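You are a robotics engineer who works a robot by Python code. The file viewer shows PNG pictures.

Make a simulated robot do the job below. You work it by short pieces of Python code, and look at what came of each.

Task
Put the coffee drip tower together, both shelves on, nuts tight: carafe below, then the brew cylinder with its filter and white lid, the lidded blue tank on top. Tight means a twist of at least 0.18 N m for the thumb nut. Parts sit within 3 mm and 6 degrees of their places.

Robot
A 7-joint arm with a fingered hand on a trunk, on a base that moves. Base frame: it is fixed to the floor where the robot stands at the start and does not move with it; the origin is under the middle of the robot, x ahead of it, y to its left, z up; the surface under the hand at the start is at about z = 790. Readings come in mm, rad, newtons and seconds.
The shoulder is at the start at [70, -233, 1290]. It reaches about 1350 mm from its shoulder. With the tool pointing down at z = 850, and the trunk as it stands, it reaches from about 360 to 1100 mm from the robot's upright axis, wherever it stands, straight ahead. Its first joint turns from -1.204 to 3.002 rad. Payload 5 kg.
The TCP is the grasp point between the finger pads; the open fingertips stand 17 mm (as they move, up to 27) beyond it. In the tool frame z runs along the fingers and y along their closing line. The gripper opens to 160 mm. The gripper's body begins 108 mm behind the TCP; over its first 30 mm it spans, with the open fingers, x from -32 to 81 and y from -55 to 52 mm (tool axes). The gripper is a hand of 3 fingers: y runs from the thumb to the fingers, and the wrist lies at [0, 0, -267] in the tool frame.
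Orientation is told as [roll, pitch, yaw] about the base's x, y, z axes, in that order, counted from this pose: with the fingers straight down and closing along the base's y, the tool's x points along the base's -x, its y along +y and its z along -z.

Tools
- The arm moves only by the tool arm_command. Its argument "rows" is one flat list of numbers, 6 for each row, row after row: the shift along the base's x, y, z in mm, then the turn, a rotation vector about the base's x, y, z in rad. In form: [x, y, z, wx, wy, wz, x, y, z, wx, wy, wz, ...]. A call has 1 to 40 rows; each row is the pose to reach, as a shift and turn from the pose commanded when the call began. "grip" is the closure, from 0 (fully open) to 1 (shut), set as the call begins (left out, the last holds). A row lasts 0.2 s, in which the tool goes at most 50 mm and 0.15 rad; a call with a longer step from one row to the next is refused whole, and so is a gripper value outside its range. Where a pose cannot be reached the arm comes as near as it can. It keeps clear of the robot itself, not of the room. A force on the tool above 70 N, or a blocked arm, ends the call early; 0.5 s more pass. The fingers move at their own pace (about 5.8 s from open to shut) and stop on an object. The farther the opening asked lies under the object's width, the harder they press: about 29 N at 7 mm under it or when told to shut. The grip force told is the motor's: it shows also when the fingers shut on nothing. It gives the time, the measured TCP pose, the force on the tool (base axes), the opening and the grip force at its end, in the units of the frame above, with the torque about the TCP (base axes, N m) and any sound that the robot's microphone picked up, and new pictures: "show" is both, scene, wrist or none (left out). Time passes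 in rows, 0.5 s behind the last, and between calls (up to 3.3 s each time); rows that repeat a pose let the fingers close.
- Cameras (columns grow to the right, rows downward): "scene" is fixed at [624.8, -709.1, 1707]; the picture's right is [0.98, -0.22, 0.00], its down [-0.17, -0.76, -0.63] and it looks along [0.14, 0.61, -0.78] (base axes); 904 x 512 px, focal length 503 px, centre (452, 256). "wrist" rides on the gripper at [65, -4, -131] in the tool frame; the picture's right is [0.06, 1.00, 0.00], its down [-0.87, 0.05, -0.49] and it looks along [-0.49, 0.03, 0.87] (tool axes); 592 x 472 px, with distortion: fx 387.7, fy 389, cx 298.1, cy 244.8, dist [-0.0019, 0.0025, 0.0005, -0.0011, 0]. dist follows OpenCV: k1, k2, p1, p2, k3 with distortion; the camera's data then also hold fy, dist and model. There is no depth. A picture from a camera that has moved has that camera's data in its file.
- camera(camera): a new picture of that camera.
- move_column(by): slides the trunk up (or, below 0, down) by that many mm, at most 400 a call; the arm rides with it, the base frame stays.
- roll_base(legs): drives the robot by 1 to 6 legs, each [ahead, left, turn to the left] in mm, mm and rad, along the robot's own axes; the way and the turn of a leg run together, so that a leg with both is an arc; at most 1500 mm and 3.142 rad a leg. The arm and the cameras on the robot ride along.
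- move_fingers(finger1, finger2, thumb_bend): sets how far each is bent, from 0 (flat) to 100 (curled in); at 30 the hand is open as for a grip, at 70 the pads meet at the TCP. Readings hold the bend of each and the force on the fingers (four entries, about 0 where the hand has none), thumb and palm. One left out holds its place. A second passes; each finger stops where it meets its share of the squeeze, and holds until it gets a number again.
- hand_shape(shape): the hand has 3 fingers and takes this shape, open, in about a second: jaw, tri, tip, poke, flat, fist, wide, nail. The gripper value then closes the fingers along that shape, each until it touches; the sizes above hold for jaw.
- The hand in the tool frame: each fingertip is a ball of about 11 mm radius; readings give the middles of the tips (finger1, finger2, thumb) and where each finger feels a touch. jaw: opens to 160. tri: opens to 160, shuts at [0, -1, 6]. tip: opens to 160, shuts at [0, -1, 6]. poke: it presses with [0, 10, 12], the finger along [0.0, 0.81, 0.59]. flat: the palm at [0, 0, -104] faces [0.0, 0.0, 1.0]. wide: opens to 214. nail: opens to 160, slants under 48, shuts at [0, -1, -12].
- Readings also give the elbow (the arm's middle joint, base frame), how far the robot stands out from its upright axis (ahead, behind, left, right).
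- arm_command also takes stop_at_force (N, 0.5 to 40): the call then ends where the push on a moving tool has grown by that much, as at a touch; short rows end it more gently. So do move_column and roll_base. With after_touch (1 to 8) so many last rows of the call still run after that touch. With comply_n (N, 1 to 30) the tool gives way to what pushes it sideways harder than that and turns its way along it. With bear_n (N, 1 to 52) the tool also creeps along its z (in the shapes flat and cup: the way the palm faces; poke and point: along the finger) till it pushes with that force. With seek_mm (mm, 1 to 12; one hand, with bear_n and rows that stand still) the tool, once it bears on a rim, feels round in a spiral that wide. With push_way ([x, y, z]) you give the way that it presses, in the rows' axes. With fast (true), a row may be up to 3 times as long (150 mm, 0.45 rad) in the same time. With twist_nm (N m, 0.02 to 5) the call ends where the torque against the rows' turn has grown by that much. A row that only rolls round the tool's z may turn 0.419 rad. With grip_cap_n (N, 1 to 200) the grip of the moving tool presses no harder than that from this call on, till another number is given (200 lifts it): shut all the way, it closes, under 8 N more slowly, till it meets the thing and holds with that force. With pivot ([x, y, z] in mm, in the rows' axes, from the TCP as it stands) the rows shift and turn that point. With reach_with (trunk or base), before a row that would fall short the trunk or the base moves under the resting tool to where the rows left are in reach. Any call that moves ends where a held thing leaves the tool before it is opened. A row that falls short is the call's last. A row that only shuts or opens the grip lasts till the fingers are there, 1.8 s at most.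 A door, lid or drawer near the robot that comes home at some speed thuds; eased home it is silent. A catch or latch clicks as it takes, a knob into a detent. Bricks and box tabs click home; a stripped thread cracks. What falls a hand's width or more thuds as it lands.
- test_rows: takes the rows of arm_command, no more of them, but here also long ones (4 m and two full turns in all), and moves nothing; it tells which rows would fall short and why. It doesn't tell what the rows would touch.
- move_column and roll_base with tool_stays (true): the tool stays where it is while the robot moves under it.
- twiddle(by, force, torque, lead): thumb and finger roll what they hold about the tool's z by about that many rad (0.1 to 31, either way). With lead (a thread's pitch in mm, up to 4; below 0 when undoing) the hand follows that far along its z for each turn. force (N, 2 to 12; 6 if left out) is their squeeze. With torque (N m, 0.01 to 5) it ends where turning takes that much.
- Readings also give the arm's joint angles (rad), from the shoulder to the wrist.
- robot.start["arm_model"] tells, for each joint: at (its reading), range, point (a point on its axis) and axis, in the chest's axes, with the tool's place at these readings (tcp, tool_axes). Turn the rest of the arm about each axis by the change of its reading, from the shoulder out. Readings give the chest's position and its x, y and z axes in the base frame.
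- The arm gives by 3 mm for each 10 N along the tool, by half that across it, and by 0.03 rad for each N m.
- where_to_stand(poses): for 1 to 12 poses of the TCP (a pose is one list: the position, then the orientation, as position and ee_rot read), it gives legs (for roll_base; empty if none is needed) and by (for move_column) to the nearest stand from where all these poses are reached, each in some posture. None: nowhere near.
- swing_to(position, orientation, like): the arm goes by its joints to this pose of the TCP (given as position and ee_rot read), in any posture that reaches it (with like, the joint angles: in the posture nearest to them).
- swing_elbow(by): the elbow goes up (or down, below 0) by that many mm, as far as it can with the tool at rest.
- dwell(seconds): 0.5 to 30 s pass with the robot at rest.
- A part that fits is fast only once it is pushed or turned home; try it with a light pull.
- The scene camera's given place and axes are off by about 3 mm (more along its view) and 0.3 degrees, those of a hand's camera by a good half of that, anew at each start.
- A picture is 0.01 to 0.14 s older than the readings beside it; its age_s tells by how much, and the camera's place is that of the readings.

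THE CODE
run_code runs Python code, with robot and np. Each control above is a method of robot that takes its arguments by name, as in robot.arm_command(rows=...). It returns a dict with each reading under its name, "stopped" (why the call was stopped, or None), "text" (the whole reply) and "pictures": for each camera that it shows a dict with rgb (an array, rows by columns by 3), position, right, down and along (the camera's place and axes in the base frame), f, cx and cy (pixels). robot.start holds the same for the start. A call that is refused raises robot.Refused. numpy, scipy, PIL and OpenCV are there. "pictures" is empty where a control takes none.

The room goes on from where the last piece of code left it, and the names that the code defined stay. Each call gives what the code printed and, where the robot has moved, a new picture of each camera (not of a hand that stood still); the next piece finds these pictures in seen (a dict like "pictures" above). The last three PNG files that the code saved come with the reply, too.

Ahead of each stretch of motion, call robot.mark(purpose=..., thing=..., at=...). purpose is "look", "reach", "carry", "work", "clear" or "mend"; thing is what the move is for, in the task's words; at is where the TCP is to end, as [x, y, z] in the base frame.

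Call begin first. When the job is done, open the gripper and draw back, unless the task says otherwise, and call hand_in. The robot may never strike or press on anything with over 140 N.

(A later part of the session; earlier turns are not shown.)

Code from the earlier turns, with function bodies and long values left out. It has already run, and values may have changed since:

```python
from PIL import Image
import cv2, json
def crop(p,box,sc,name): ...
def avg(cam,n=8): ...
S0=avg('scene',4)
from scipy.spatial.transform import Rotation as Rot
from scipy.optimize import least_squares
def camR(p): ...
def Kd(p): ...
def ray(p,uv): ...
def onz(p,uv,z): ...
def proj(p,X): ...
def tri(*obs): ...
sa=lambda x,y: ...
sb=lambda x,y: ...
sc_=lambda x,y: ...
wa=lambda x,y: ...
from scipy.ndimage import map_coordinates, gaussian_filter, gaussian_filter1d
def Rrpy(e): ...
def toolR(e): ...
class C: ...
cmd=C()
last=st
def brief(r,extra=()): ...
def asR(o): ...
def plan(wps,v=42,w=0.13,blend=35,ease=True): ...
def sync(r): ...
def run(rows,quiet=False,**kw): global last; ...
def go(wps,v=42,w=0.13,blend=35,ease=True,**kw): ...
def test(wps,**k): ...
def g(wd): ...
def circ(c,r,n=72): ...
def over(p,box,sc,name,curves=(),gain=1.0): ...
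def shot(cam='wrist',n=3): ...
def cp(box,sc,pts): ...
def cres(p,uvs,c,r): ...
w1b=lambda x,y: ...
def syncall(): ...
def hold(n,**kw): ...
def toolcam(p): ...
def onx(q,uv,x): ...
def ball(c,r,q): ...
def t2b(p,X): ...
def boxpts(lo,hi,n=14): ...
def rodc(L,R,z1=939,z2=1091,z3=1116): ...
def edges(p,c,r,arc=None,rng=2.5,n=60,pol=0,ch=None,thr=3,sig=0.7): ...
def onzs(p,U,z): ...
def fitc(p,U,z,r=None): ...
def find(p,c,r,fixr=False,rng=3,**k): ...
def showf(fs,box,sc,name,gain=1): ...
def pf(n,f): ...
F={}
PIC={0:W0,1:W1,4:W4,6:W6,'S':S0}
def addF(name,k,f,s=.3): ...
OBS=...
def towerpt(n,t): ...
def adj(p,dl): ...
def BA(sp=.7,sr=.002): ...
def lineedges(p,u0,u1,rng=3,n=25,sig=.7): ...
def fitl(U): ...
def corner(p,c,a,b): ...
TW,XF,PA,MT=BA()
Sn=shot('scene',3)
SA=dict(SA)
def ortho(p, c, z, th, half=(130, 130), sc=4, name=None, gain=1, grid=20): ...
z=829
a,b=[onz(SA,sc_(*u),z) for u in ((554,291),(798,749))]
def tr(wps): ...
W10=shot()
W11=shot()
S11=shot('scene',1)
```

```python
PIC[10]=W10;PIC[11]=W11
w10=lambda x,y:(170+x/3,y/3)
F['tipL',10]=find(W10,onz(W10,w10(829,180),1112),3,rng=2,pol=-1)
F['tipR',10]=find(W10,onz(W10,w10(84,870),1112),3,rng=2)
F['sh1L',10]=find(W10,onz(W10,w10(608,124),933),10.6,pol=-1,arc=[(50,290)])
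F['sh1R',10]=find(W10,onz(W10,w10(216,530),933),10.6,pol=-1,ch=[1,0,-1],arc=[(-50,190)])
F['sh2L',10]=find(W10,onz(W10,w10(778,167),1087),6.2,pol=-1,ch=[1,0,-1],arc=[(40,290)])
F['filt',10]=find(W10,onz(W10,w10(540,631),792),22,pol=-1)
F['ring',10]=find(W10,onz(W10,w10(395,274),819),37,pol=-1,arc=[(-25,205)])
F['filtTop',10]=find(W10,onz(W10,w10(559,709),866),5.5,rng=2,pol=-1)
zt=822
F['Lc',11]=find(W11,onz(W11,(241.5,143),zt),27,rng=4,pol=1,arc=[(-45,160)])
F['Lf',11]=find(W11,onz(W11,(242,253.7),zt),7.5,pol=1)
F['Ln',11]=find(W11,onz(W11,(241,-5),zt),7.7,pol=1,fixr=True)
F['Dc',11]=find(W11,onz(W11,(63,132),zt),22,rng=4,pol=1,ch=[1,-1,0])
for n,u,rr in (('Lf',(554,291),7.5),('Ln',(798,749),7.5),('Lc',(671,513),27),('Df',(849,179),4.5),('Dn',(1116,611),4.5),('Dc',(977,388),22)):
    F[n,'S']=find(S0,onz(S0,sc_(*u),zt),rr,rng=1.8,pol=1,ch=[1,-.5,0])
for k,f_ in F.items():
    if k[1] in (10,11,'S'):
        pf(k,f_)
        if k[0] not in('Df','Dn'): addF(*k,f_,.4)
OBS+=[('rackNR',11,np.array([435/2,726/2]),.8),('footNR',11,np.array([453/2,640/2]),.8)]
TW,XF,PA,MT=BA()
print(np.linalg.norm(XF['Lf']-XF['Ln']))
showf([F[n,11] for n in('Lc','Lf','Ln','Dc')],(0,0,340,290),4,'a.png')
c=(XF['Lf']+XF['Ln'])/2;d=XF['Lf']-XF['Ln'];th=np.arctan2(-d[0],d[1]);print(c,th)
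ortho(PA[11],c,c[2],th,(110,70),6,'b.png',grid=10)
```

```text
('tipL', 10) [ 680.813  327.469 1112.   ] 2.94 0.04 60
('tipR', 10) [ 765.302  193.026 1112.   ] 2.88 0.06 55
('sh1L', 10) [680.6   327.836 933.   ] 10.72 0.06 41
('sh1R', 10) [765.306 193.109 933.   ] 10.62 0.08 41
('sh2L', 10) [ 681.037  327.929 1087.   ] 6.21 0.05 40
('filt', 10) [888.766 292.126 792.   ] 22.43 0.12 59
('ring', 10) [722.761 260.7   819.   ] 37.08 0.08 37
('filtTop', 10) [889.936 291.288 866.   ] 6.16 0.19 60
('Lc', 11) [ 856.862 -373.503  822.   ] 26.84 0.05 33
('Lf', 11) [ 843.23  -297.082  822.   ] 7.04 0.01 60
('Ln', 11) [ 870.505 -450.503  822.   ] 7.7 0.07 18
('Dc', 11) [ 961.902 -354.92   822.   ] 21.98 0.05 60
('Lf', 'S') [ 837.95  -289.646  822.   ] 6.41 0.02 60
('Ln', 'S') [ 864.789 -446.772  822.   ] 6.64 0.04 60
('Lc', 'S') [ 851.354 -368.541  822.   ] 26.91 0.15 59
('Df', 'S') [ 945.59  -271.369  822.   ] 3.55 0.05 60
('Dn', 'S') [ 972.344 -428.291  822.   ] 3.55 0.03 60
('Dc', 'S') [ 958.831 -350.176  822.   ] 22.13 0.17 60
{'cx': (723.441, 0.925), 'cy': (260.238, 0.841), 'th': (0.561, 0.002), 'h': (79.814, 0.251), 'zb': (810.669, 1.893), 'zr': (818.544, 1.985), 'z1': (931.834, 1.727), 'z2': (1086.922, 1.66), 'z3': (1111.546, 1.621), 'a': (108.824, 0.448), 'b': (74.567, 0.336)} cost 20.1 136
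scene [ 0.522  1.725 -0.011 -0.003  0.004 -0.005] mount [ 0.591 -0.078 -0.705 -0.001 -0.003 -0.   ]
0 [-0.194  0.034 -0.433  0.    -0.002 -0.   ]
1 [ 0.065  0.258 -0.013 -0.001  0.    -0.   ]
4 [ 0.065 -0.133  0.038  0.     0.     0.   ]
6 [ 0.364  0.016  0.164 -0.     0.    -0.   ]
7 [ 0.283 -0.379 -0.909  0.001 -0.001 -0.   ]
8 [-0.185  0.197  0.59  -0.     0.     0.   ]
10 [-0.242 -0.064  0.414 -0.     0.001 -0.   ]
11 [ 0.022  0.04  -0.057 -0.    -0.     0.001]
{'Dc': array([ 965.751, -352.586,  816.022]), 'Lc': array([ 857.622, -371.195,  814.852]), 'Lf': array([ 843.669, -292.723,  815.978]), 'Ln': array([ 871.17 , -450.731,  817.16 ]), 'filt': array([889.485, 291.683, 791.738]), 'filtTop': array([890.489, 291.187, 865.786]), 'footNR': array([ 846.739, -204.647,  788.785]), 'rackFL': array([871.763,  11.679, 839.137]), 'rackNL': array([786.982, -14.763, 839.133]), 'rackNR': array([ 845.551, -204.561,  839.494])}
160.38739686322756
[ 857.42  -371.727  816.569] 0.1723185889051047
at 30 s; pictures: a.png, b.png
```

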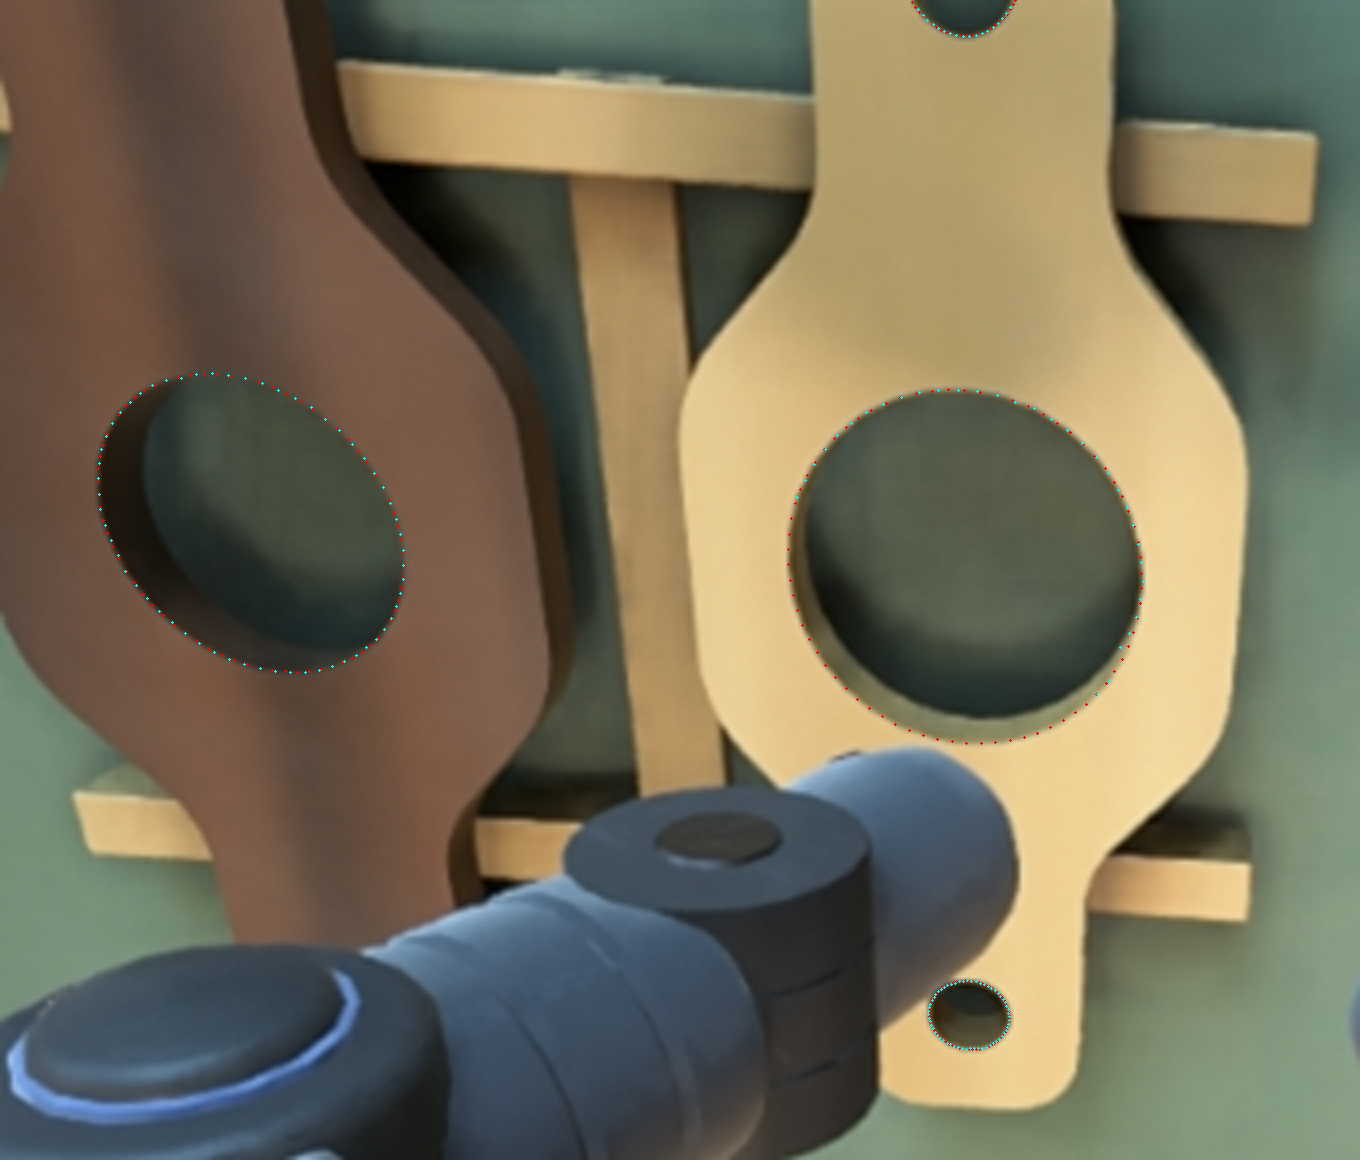

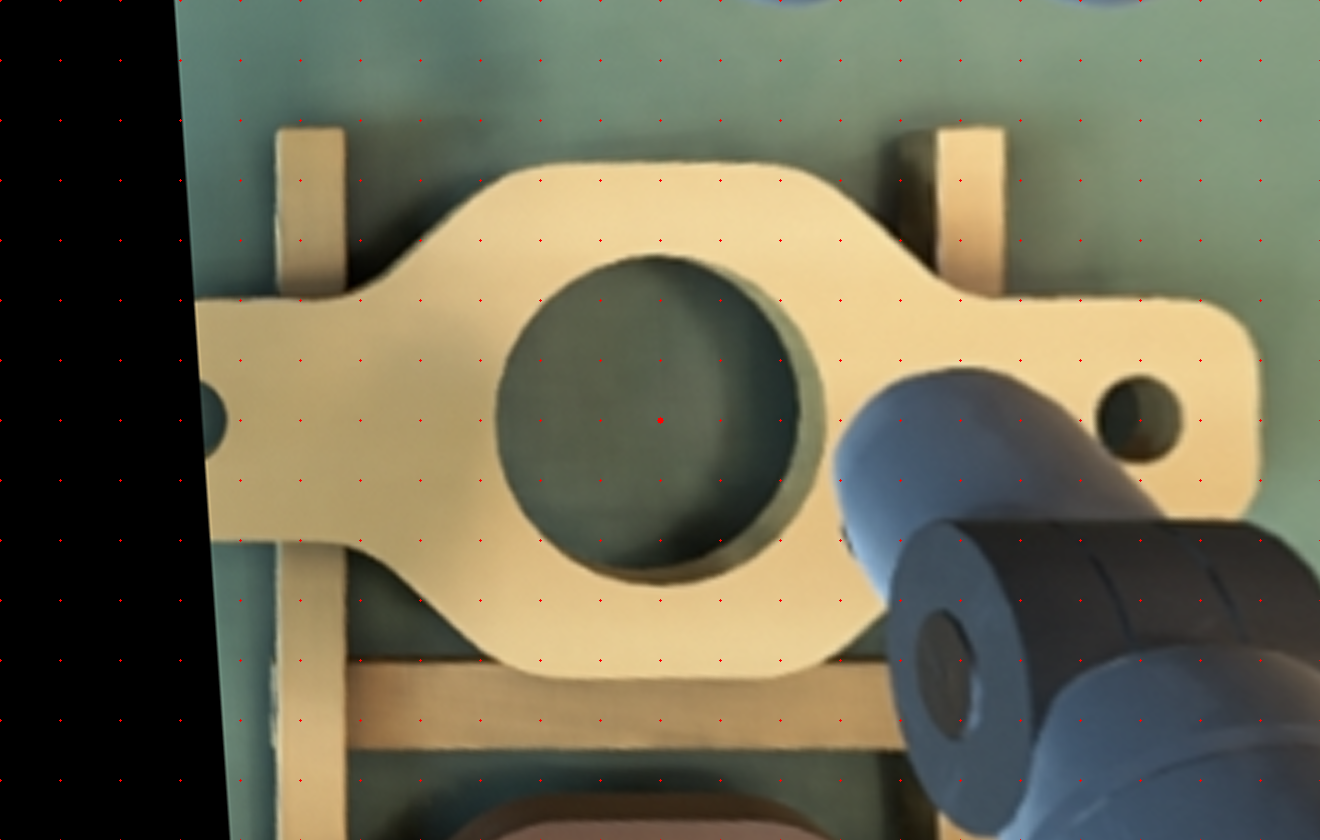

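```python
syncall()
r=go([((822.7,-377.8,880),1.743),((822.7,-377.8,816),1.743)],v=28)
W12=shot();PIC[12]=W12
P12=adj(W12,MT)
F['Lc',12]=find(W12,[857,-372,817],27,rng=6,pol=1,arc=[(20,130)],fixr=True)
F['Lf',12]=find(W12,[843.5,-293,817],7.2,rng=6,pol=1)
pf('c',F['Lc',12]);pf('f',F['Lf',12]);print(r['fingertips'],toolcam(W12)['position'])
showf([F['Lc',12],F['Lf',12]],(0,0,592,472),2,'a.png')
ortho(P12,c,816.5,th,(110,70),6,'b.png',grid=10)
```

```text
{'time': 31.1, 'position': [821.2, -376.9, 813.8], 'ee_rot': [-0.001, 0.002, 1.74], 'ft_force': [-0.5, -0.1, 0.4], 'wrist_torque': [0.0, -0.02, 0.01], 'grip_width': 35.0, 'finger_force': 0.0, 'stopped': None}
   cmd [ 822.7 -377.8  816. ] [0.0, 0.0, 1.743]
c [ 855.744 -372.014  817.   ] 27.0 0.03 16
f [ 841.847 -294.548  817.   ] 7.22 0.04 60
[[14.7, 28.1, 6.9], [-15.8, 28.6, 6.1], [0.0, -29.2, 5.1]] [  65.956   -4.024 -131.264]
at 31 s; pictures: scene, wrist, a.png, b.png
```

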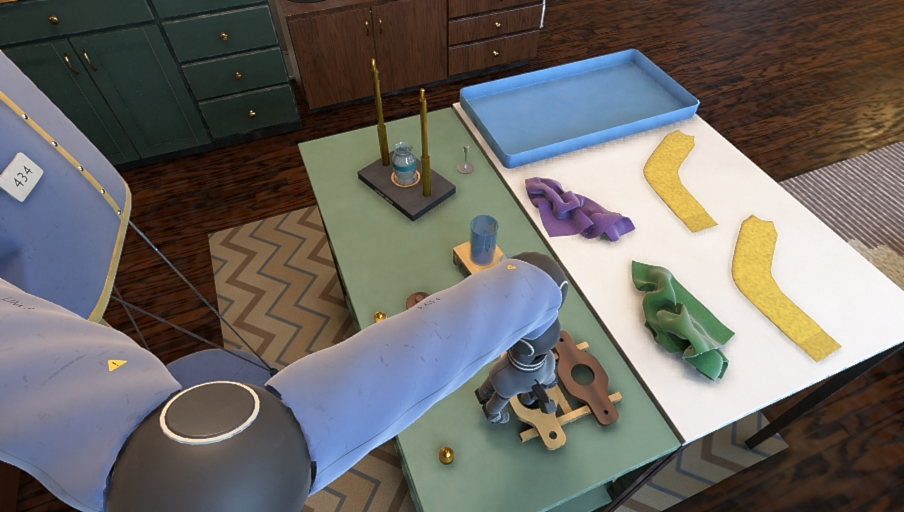

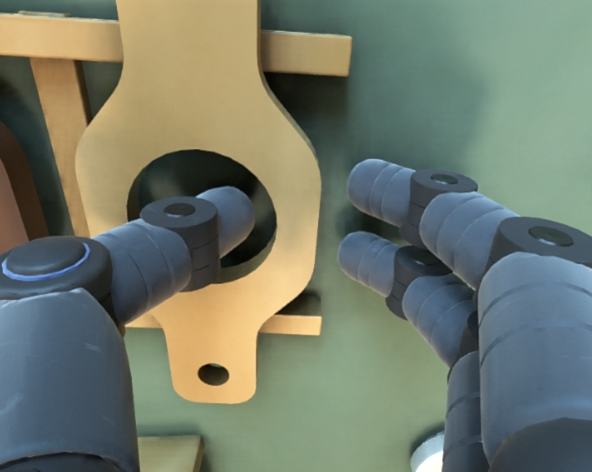

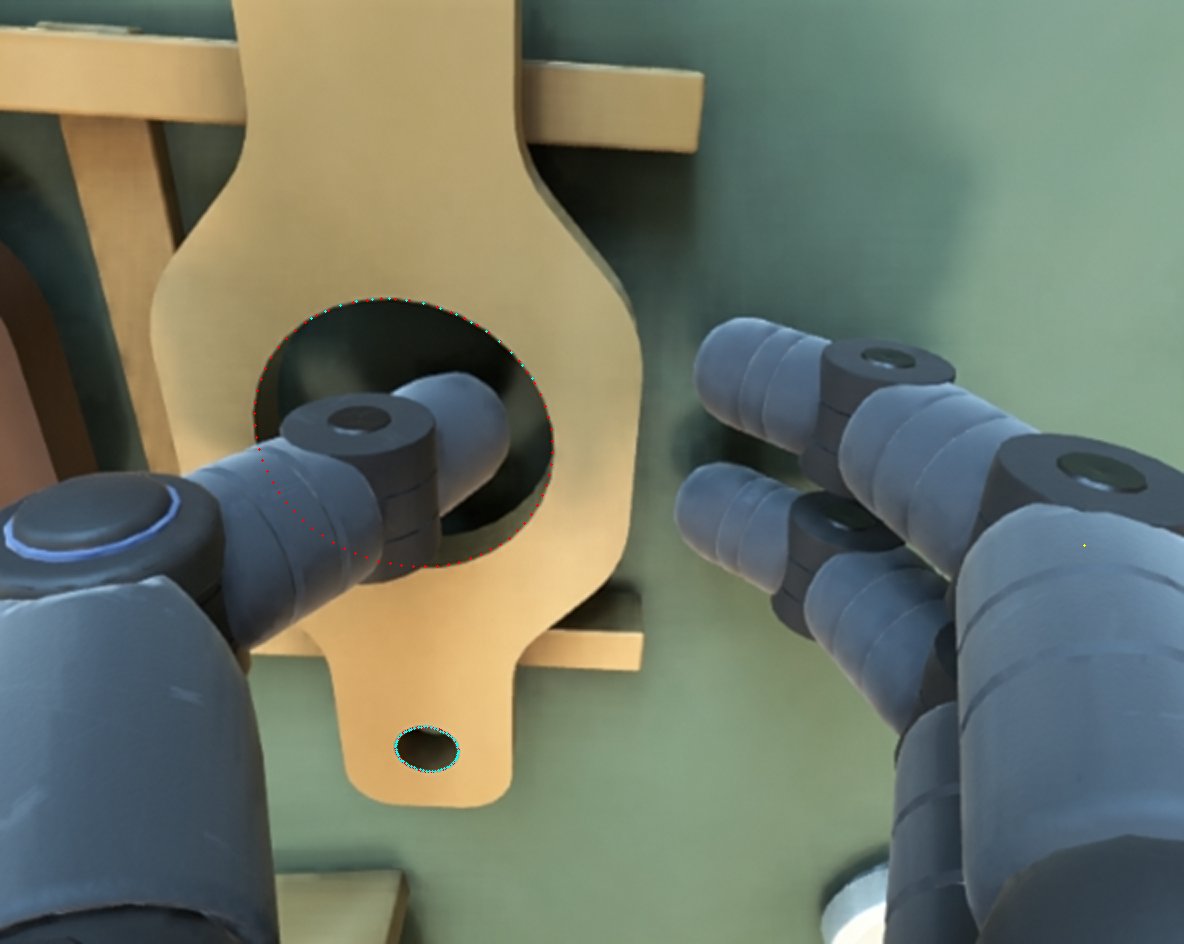

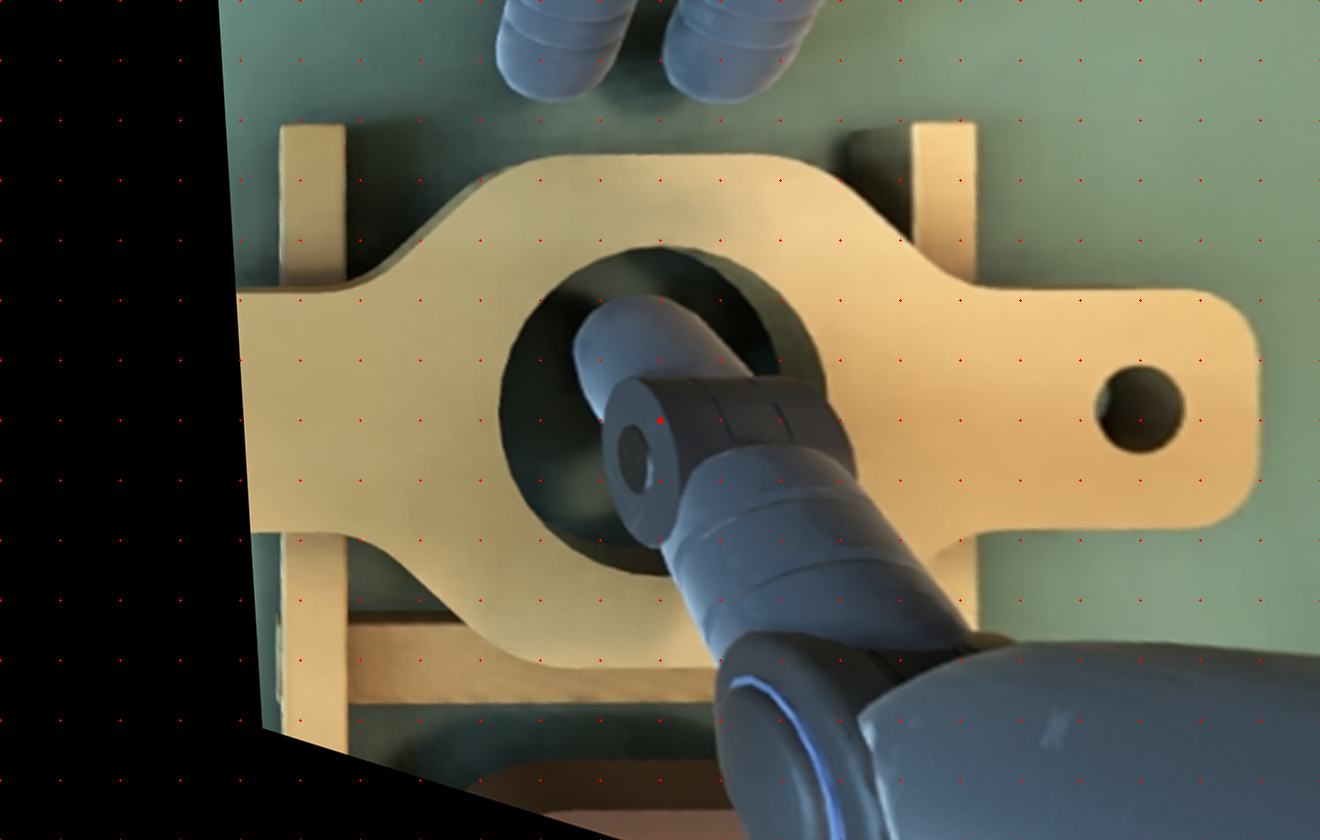

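```python
r=hold(1,grip=g(4),grip_cap_n=26)
print(r['text'])
W13=shot()
ortho(adj(W13,MT),c,816.5,th,(110,70),6,'b.png',grid=10)
```

```text
{'time': 33.1, 'position': [821.3, -376.9, 813.8], 'ee_rot': [-0.003, 0.002, 1.74], 'ft_force': [1.2, 0.0, -0.1], 'wrist_torque': [-0.02, -0.02, 0.0], 'grip_width': 9.1, 'finger_force': 18.2, 'stopped': None}
   cmd [ 822.7 -377.8  816. ] [0.0, 0.0, 1.743]
time: 33.1
position: [821.3, -376.9, 813.8]
ee_rot: [-0.003, 0.002, 1.74]
ft_force: [1.2, 0.0, -0.1]
mean force: [0.16, 0.03, 0.15]
wrist_torque: [-0.02, -0.02, 0.0]
grip_width: 9.1
finger_force: 18.2
shape: jaw
bend: [68.0, 68.0, 68.0]
finger forces: [8.5, 7.6, 0.0, 0.0, 16.3, 0.1]
fingertips: [[14.5, 15.3, 6.1], [-15.2, 14.9, 4.9], [-0.4, -14.5, 4.2]]
touch: [[13.6, 6.7, 6.4], [-13.4, 7.3, 4.7], [-0.4, -5.2, 3.4]]
joint angles: [1.773, 0.721, -2.196, 1.529, -1.096, 0.171, -0.939]
elbow: [506.8, -584.1, 1358.0]
joints allow a turn about the tool's z of: [4.014, -2.094]
trunk travel left (down, up): [-679.0, 261.0]
robot x, y, heading: [0.9, 2.3, -0.001]
stands out: [894.0, 282.0, 280.0, 688.0]
chest position: [-9.0, -7.1, 1290.0]
chest axes: [[1.0, 0.0, 0.0083], [0.0, 1.0, 0.0044], [-0.0083, -0.0044, 1.0]]
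at 33 s; pictures: scene, wrist, b.png
```

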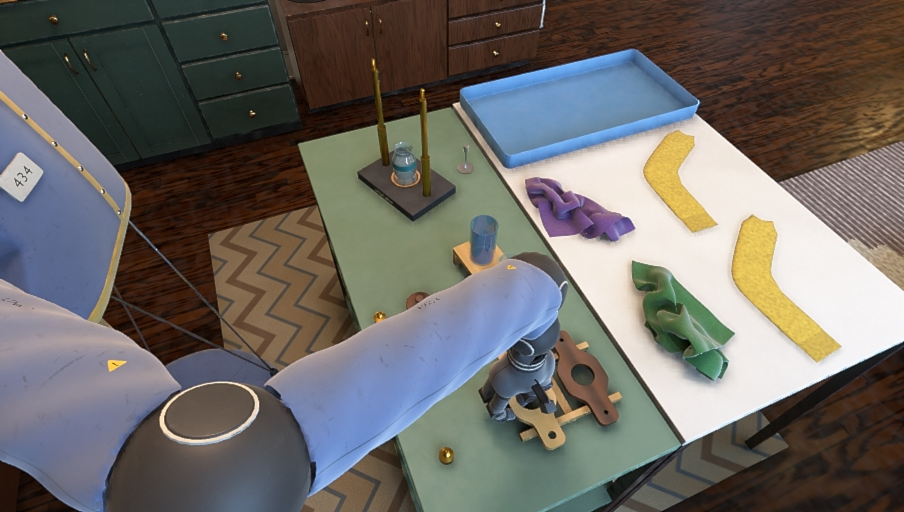

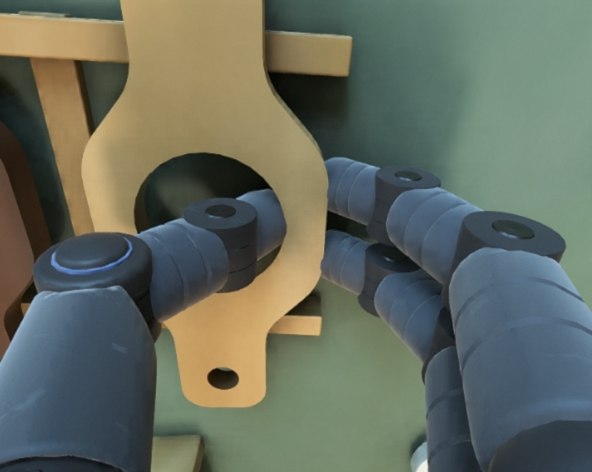

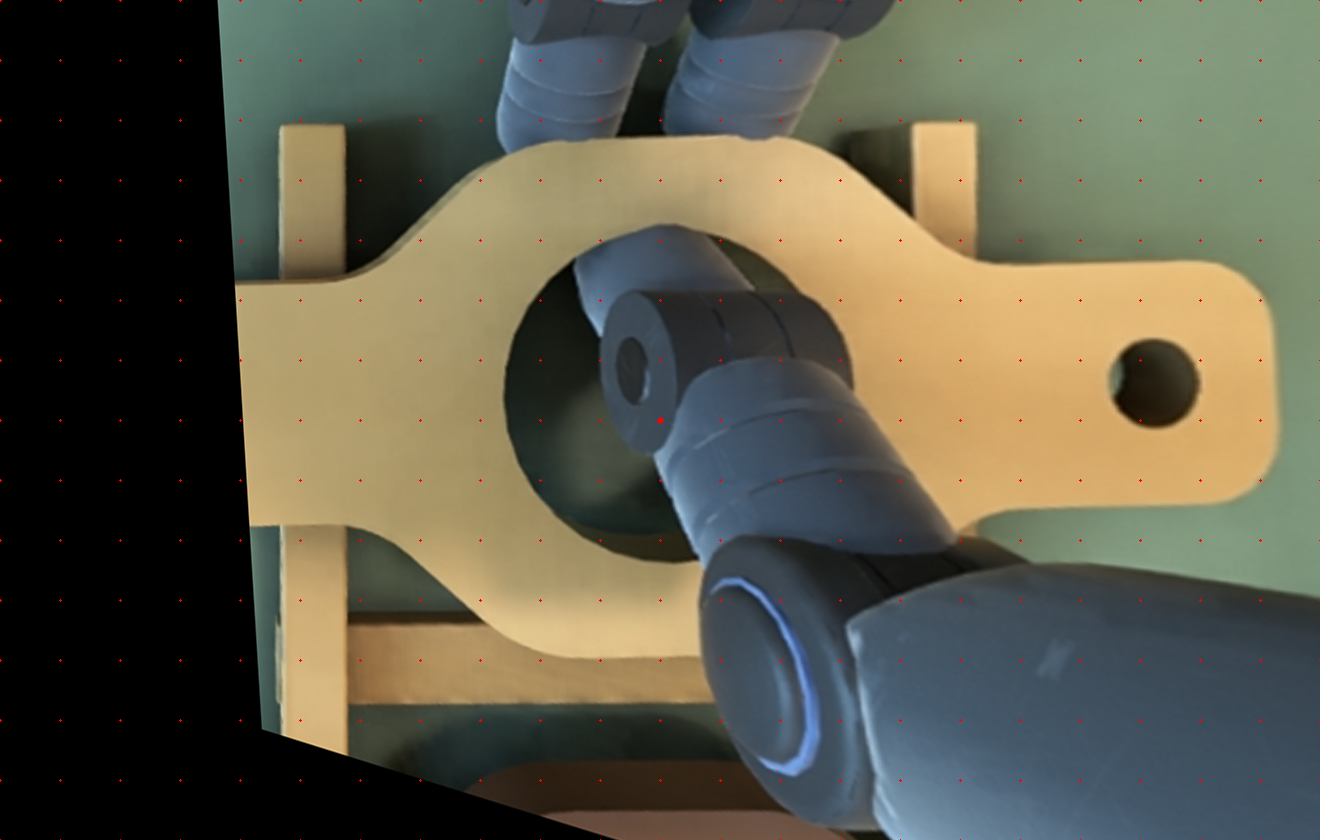

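```python
cT=TW[:2].copy();thT=TW[2];dT=np.array([-np.sin(thT),np.cos(thT)]);mT=np.array([np.cos(thT),np.sin(thT)])
tgt=cT-33.5*mT
robot.mark(purpose='carry',thing='lower shelf',at=[float(tgt[0]),float(tgt[1]),942])
syncall()
yw=thT+np.pi/2-0.022
r=go([((821,-377,930),1.743),((760,-150,1170),1.95),((*tgt,1175),yw),((*tgt,1146),yw)],blend=80,grip=1.0)
W14=shot();S14=shot('scene',2)
print(r['text'])
over(W14,(0,0,592,472),2,'a.png');crop(S14,(320,0,480,160),6,'b.png')
```

```text
{'time': 38.2, 'position': [696.8, 240.2, 1148.1], 'ee_rot': [0.007, 0.001, 2.104], 'ft_force': [-0.5, -0.5, -0.7], 'wrist_torque': [-0.02, 0.01, -0.01], 'grip_width': 8.7, 'finger_force': 26.1, 'stopped': None}
   cmd [ 695.067  242.429 1146.   ] [0.0, 0.0, 2.1093]
time: 38.2
position: [696.8, 240.2, 1148.1]
ee_rot: [0.007, 0.001, 2.104]
ft_force: [-0.5, -0.5, -0.7]
wrist_torque: [-0.02, 0.01, -0.01]
grip_width: 8.7
finger_force: 26.1
shape: jaw
bend: [68.0, 68.0, 68.0]
finger forces: [12.2, 10.4, 0.1, 0.0, 22.8, 0.1]
fingertips: [[15.1, 13.9, 6.2], [-15.2, 14.9, 4.9], [-0.4, -14.5, 4.2]]
touch: [[13.0, 6.9, 5.5], [-14.3, 7.6, 4.9], [0.5, -5.2, 4.2]]
joint angles: [2.176, -0.082, -1.958, 1.501, -1.176, 0.646, -0.513]
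elbow: [536.6, -152.9, 1594.6]
joints allow a turn about the tool's z of: [3.491, -2.793]
trunk travel left (down, up): [-679.0, 261.0]
robot x, y, heading: [0.9, 2.3, -0.001]
stands out: [765.0, 282.0, 290.0, 309.0]
chest position: [-11.6, -1.8, 1289.6]
chest axes: [[1.0, 0.0001, 0.0082], [-0.0001, 1.0, 0.0009], [-0.0082, -0.0009, 1.0]]
at 38 s; pictures: scene, wrist, a.png, b.png
```

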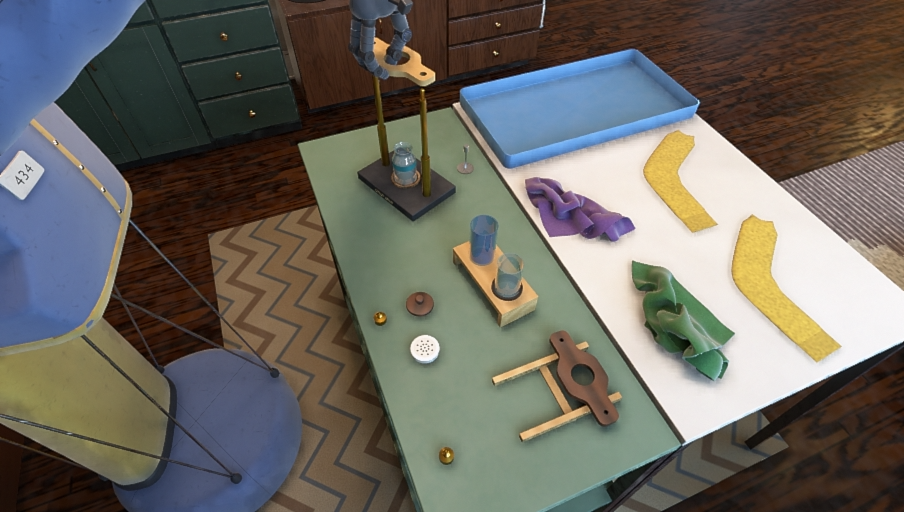

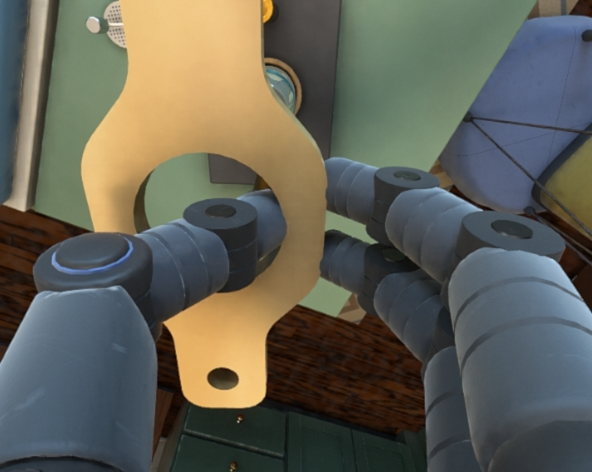

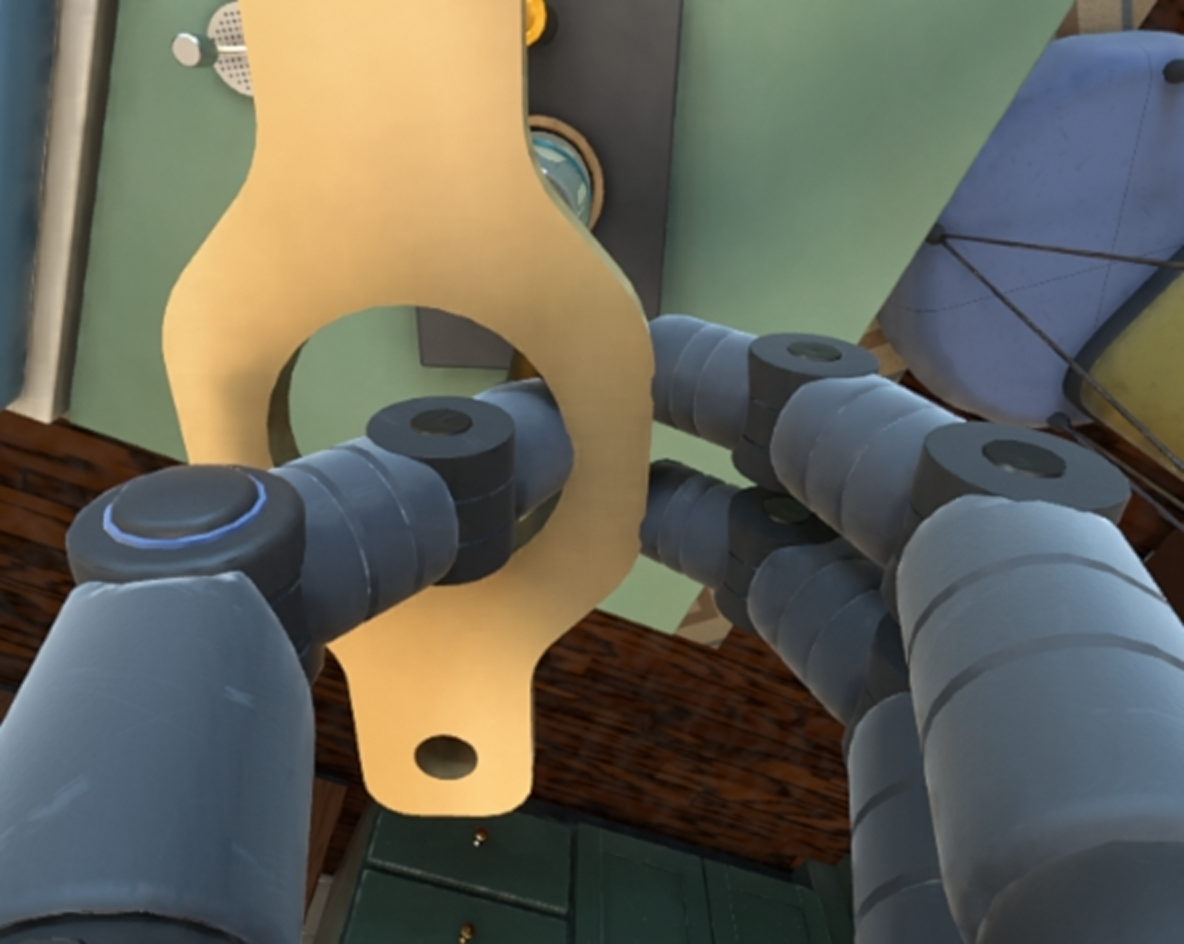

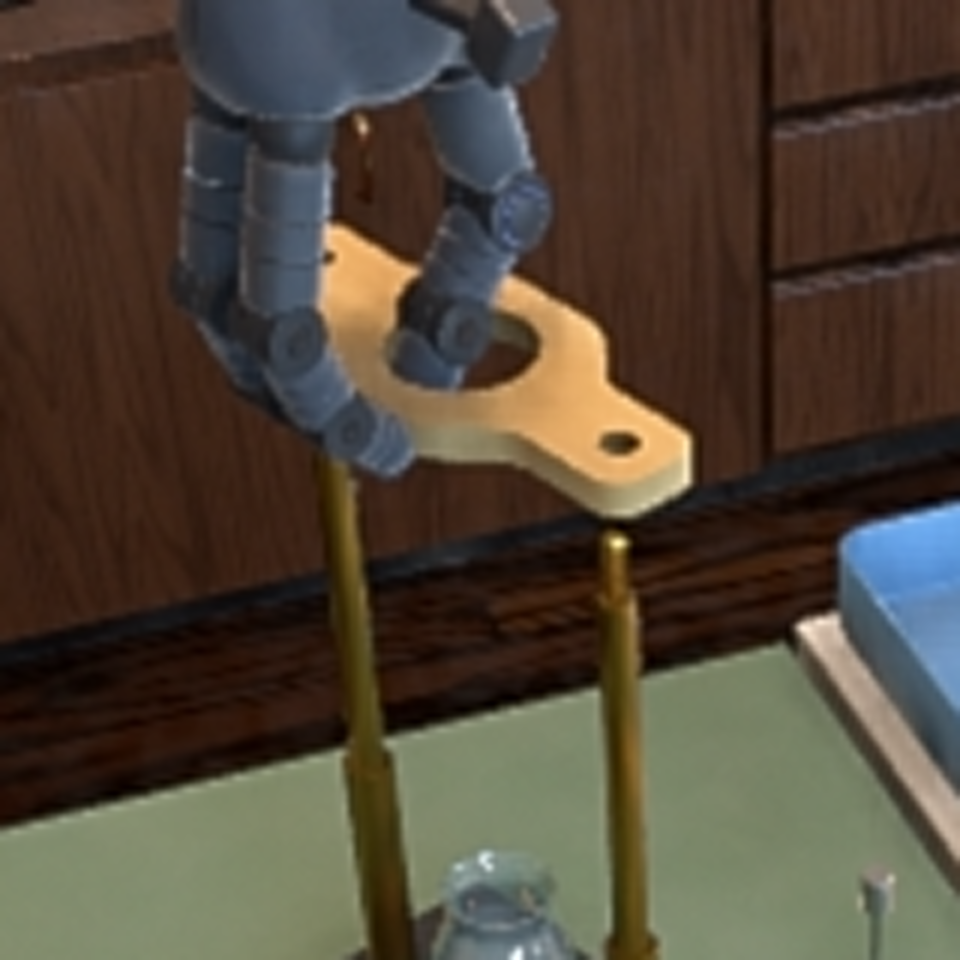

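```python
def fillet(a,b,c,r,n=5):
    a,b,c=map(np.array,(a,b,c));u=(a-b)/np.linalg.norm(a-b);v=(c-b)/np.linalg.norm(c-b);ang=np.arccos(u@v);t=r/np.tan(ang/2)
    o=b+(u+v)/np.linalg.norm(u+v)*r/np.sin(ang/2);p0=b+u*t-o;p1=b+v*t-o;a0=np.arctan2(p0[1],p0[0]);da=np.arctan2(p0[0]*p1[1]-p0[1]*p1[0],p0@p1)
    s=a0+da*np.linspace(0,1,n);return o+r*np.c_[np.cos(s),np.sin(s)]
def shelfmodel(m,h):
    B,a,L,d1,d2,r1,r2,r3,rc,rh=m
    f1=fillet((0,B),(d1,B),(d2,a),r1);f2=fillet((d1,B),(d2,a),(L,a),r2);f3=fillet((d2,a),(L,a),(L,0),r3,7)
    ln=lambda p,q,n:np.linspace(p,q,n+2)[1:-1]
    Q=np.vstack([ln((0,B),f1[0],5),f1,ln(f1[-1],f2[0],6),f2,ln(f2[-1],f3[0],10),f3,ln(f3[-1],(L,0),3)])
    O=np.vstack([Q,(Q*[1,-1])[::-1],Q*[-1,-1],(Q*[-1,1])[::-1]]);T=np.roll(O,-1,0)-np.roll(O,1,0);N=np.c_[-T[:,1],T[:,0]];N/=np.linalg.norm(N,axis=1)[:,None]
    Ps=[O];Ns=[N]
    for cx,rr,n in ((0,rc,48),(h,rh,24),(-h,rh,24)):
        t=np.linspace(0,2*np.pi,n,endpoint=False);e=np.c_[np.cos(t),np.sin(t)];Ps.append(e*rr+[cx,0]);Ns.append(-e)
    P=np.vstack(Ps);N=np.vstack(Ns);return np.c_[P[:,1],P[:,0],0*P[:,0]],np.c_[N[:,1],N[:,0],0*P[:,0]]  # x=m, y=d
def posed(x,P): return Rot.from_euler('xyz',x[3:6]).apply(P)+x[:3]
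def match(p,X,X2,rng,ch,thr=4):
    im=gaussian_filter(p.get('f32',p['rgb']).astype(float)@np.array(ch),.7);U=proj(p,X);D=proj(p,X2)-U
    Tn=proj(p,X+np.cross([0,0,1.],X2-X))-U;N=np.c_[Tn[:,1],-Tn[:,0]];N/=np.linalg.norm(N,axis=1)[:,None];N*=np.sign((N*D).sum(1))[:,None]
    s=np.arange(-rng,rng+.01,.1);Pp=U[:,None]+s[None,:,None]*N[:,None]
    V=map_coordinates(im,[Pp[...,1]-.5,Pp[...,0]-.5],order=3,prefilter=False,mode='nearest');G=-np.gradient(V,.1,axis=1);i=G.argmax(1);k=np.arange(len(U))
    ok=(i>0)&(i<len(s)-1)&(G[k,i]>thr)&(U.min(1)>2)&(U[:,0]<im.shape[1]-2)&(U[:,1]<im.shape[0]-2)
    return Pp[k,i],N,ok
def fitshelf(ps,x,m,h,free=range(6),fm=False,rngs=(5,3,2,1.5),ch=[1,0,-.5],thr=4):
    x=np.array(x,float);m=np.array(m,float);free=list(free)
    for rg in rngs:
        P,N=shelfmodel(m,h);Ms=[match(p,posed(x,P),posed(x,P+.1*N),rg,ch,thr) for p in ps]
        def f(v):
            y=x.copy();y[free]=v[:len(free)];P_=shelfmodel(v[len(free):],h)[0] if fm else P
            return np.concatenate([((proj(p,posed(y,P_))-E)*Nn).sum(1)[ok] for p,(E,Nn,ok) in zip(ps,Ms)])
        s=least_squares(f,np.r_[x[free],m if fm else []],loss='cauchy',f_scale=.3,x_scale='jac');x[free]=s.x[:len(free)]
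        if fm:m=s.x[len(free):]
    print('n',len(s.fun),'med',round(float(np.median(np.abs(s.fun))),3),'pose',x[:3],np.round(x[3:],4).tolist());return x,m
H=TW[3]
x11,mL=fitshelf([PA[11]],[*c,0,0,th],[43,20.3,100,24.3,50.5,17,17,10,27.4,7.3],H,free=[0,1,2,5],fm=True);print(mL)
x12,_=fitshelf([P12],x11,mL,H)
x13,_=fitshelf([adj(W13,MT)],x12+[-3.5,0,0,0,0,.022],mL,H,rngs=(8,5,3,2,1.5))
def carry(x,pa,pb):
    Ra,Rb=camR(pa),camR(pb);R=Rb@Ra.T;return np.r_[pb['position']+R@(x[:3]-pa['position']),Rot.from_matrix(R@Rot.from_euler('xyz',x[3:]).as_matrix()).as_euler('xyz')]
P14=adj(W14,MT)
x14,_=fitshelf([P14],carry(x13,adj(W13,MT),P14),mL,H)
def SAof(S): q=dict(PA['S']);q['rgb']=S['rgb'];q['f32']=S['f32'];return q
xs,_=fitshelf([SAof(S14)],x14,mL,H,free=[0,1,5],rngs=(2,1.5,1.2))
def towerc(t=None):
    t=TW if t is None else t
    cs=[towerpt(n,t) for n in('cornerNL','cornerNR','cornerFR','cornerFL','cornerNL')]
    return [np.vstack([np.linspace(a,b,40) for a,b in zip(cs[:-1],cs[1:])]+[circ(towerpt('ring',t),37)]+[circ(towerpt(a+b,t),rr,24) for a,rr in(('sh1',10.7),('sh2',7),('tip',3)) for b in 'LR'])]
over(P14,(60,0,380,420),3,'a.png',[posed(x14,shelfmodel(mL,H)[0])]+towerc()+[np.r_[circ(XF['filt'],22.4),circ(XF['filtTop'],6,20)]])
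over(SAof(S14),(340,20,460,130),9,'b.png',[posed(x14,shelfmodel(mL,H)[0])]+towerc())
print(cT,thT)
```

```text
n 194 med 0.1 pose [ 857.439 -371.534  816.11 ] [0.0, 0.0, 0.1726]
[43.026 20.249 99.976 25.115 50.082 26.247 18.401 12.882 27.611  7.284]
n 178 med 0.197 pose [ 855.939 -370.934  815.611] [0.0001, 0.0007, 0.1764]
n 172 med 0.193 pose [ 852.952 -370.813  816.574] [0.0077, -0.0191, 0.1983]
n 168 med 0.196 pose [ 723.467  259.268 1148.426] [0.0168, -0.0088, 0.5666]
n 202 med 0.193 pose [ 726.906  259.255 1148.426] [0.0168, -0.0088, 0.5646]
[723.441 260.238] 0.5605053794135354
at 38 s; pictures: a.png, b.png
```

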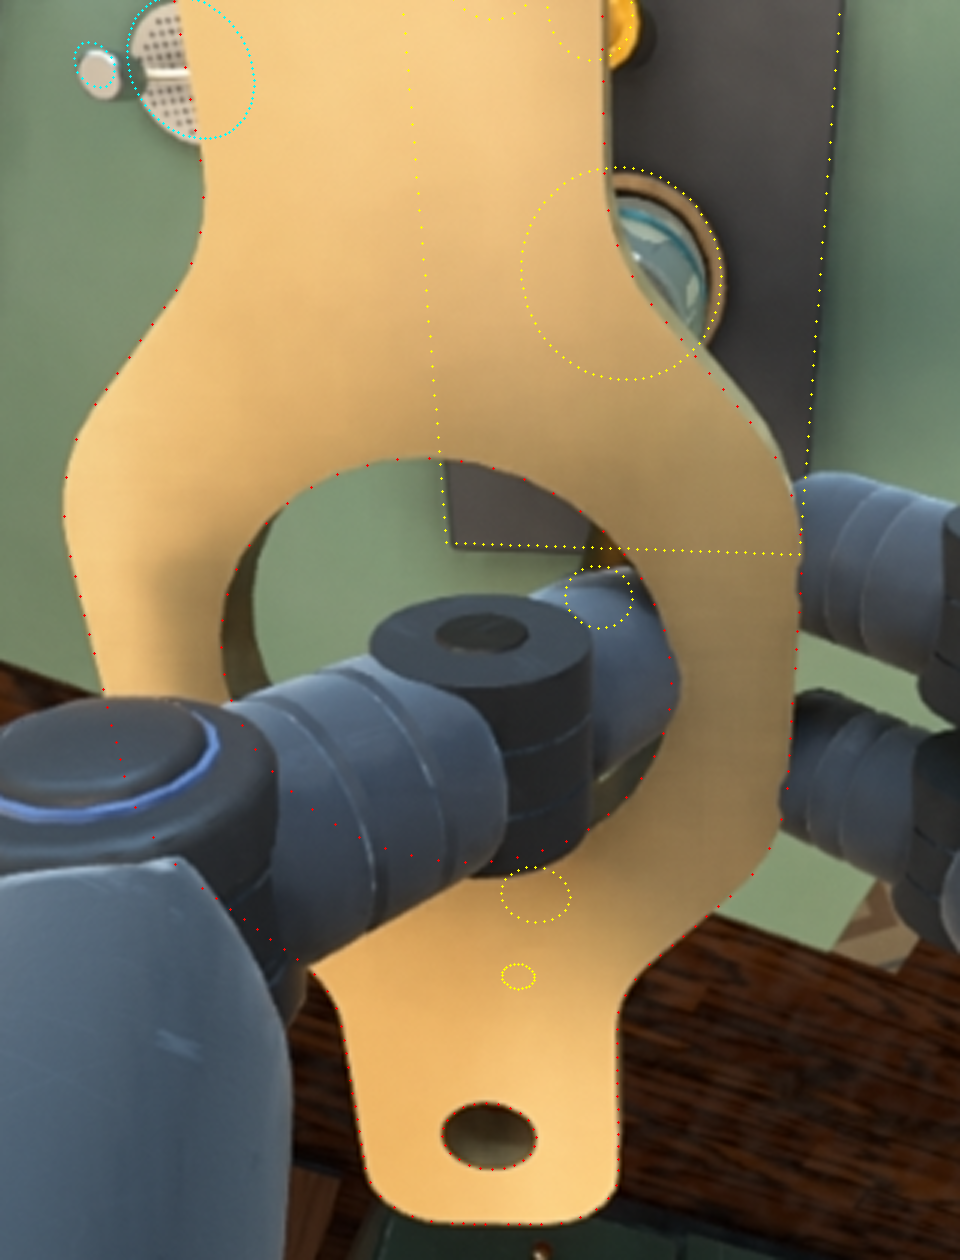

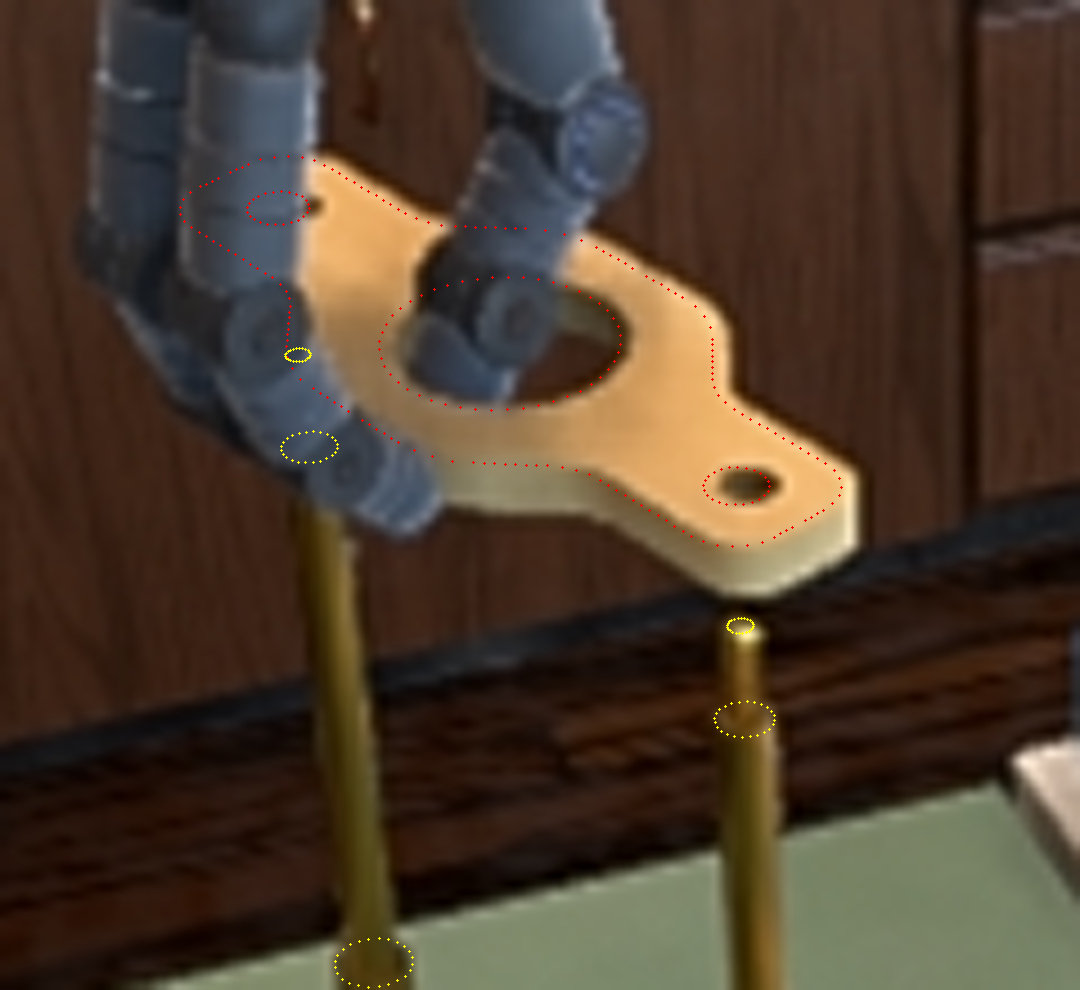

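```python
PIC[14]=W14
F['ring',14]=find(W14,onz(W14,(60+626/3,279/3),819),37,pol=-1,arc=[(-30,90)],fixr=True,rng=2)
F['filtTop',14]=find(W14,onz(W14,(60+99/3,73/3),866),6.2,rng=2,pol=-1)
F['filt',14]=find(W14,onz(W14,(60+196/3,72/3),792),22.4,rng=2,pol=-1,ch=[1,-.5,0],arc=[(110,260)],fixr=True)
F['sh1R',14]=find(W14,onz(W14,(60+596/3,16/3),932),10.7,rng=2,pol=-1,arc=[(-65,10)],fixr=True)
for n in('ring','filtTop','filt','sh1R'): pf(n,F[n,14]);addF(n,14,F[n,14],.4)
OBS.append(('cornerFL',14,corner(W14,(210.5,183),(208.3,157),(250,184.5)),.6))
SS=SAof(S14)
for n,pt in (('a14',[0,0,0]),('b14',[0,-H,0]),('c14',[0,50,0])):
    OBS.append((n,14,proj(P14,posed(x14,pt))[0],.5));OBS.append((n,'S',proj(SS,posed(xs,pt))[0],.25))
TW,XF,PA,MT=BA()
x14b,_=fitshelf([PA[14]],carry(x14,P14,PA[14]),mL,H)
over(PA[14],(60,0,380,420),3,'a.png',[posed(x14b,shelfmodel(mL,H)[0])]+towerc()+[np.r_[circ(XF['filt'],22.4),circ(XF['filtTop'],6,20)]])
over(SAof(S14),(340,20,460,130),9,'b.png',[posed(x14b,shelfmodel(mL,H)[0])]+towerc())
over(SAof(S11),(350,50,450,170),9,'c.png',towerc())
```

```text
ring [720.722 260.428 819.   ] 37.0 0.09 19
filtTop [887.428 292.177 866.   ] 6.35 0.18 60
filt [886.788 292.295 792.   ] 22.4 0.05 17
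sh1R [763.224 193.54  932.   ] 10.7 0.06 12
{'cx': (722.147, 0.486), 'cy': (260.155, 0.507), 'th': (0.562, 0.002), 'h': (79.877, 0.237), 'zb': (810.566, 2.025), 'zr': (818.528, 2.092), 'z1': (932.039, 1.874), 'z2': (1087.199, 1.808), 'z3': (1111.847, 1.775), 'a': (109.071, 0.426), 'b': (74.666, 0.315)} cost 23.2 158
scene [ 0.07   2.341 -1.972 -0.003  0.004 -0.008] mount [ 0.139 -1.039 -1.666 -0.002 -0.002 -0.001]
0 [-0.028 -0.079 -0.582  0.    -0.002 -0.   ]
1 [ 0.052  0.309 -0.009 -0.001  0.    -0.001]
4 [ 0.122 -0.109  0.03   0.     0.     0.   ]
6 [ 0.329  0.044  0.11  -0.    -0.    -0.001]
7 [ 0.228 -0.406 -0.848  0.001 -0.001 -0.   ]
8 [-0.232  0.149  0.645 -0.    -0.     0.   ]
10 [-0.305 -0.052  0.346 -0.     0.001 -0.   ]
11 [ 0.198  0.196  0.055 -0.001  0.     0.001]
12 [ 0. -0. -0.  0. -0.  0.]
14 [-0.328 -0.348 -0.074  0.     0.     0.001]
{'Dc': array([ 965.909, -353.332,  816.363]), 'Lc': array([ 857.896, -371.922,  814.524]), 'Lf': array([ 843.766, -293.17 ,  815.513]), 'Ln': array([ 871.564, -451.647,  817.282]), 'a14': array([ 724.938,  257.674, 1149.631]), 'b14': array([ 767.64 ,  190.943, 1147.89 ]), 'c14': array([ 698.268,  299.385, 1150.599]), 'filt': array([888.741, 291.944, 791.369]), 'filtTop': array([889.314, 291.501, 865.953]), 'footNR': array([ 846.633, -204.984,  788.417]), 'rackFL': array([871.053,  11.979, 839.17 ]), 'rackNL': array([786.491, -14.744, 838.698]), 'rackNR': array([ 845.44 , -204.912,  839.261])}
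n 168 med 0.191 pose [ 724.846  258.238 1148.628] [0.0167, -0.0076, 0.5678]
at 38 s; pictures: a.png, b.png, c.png
```

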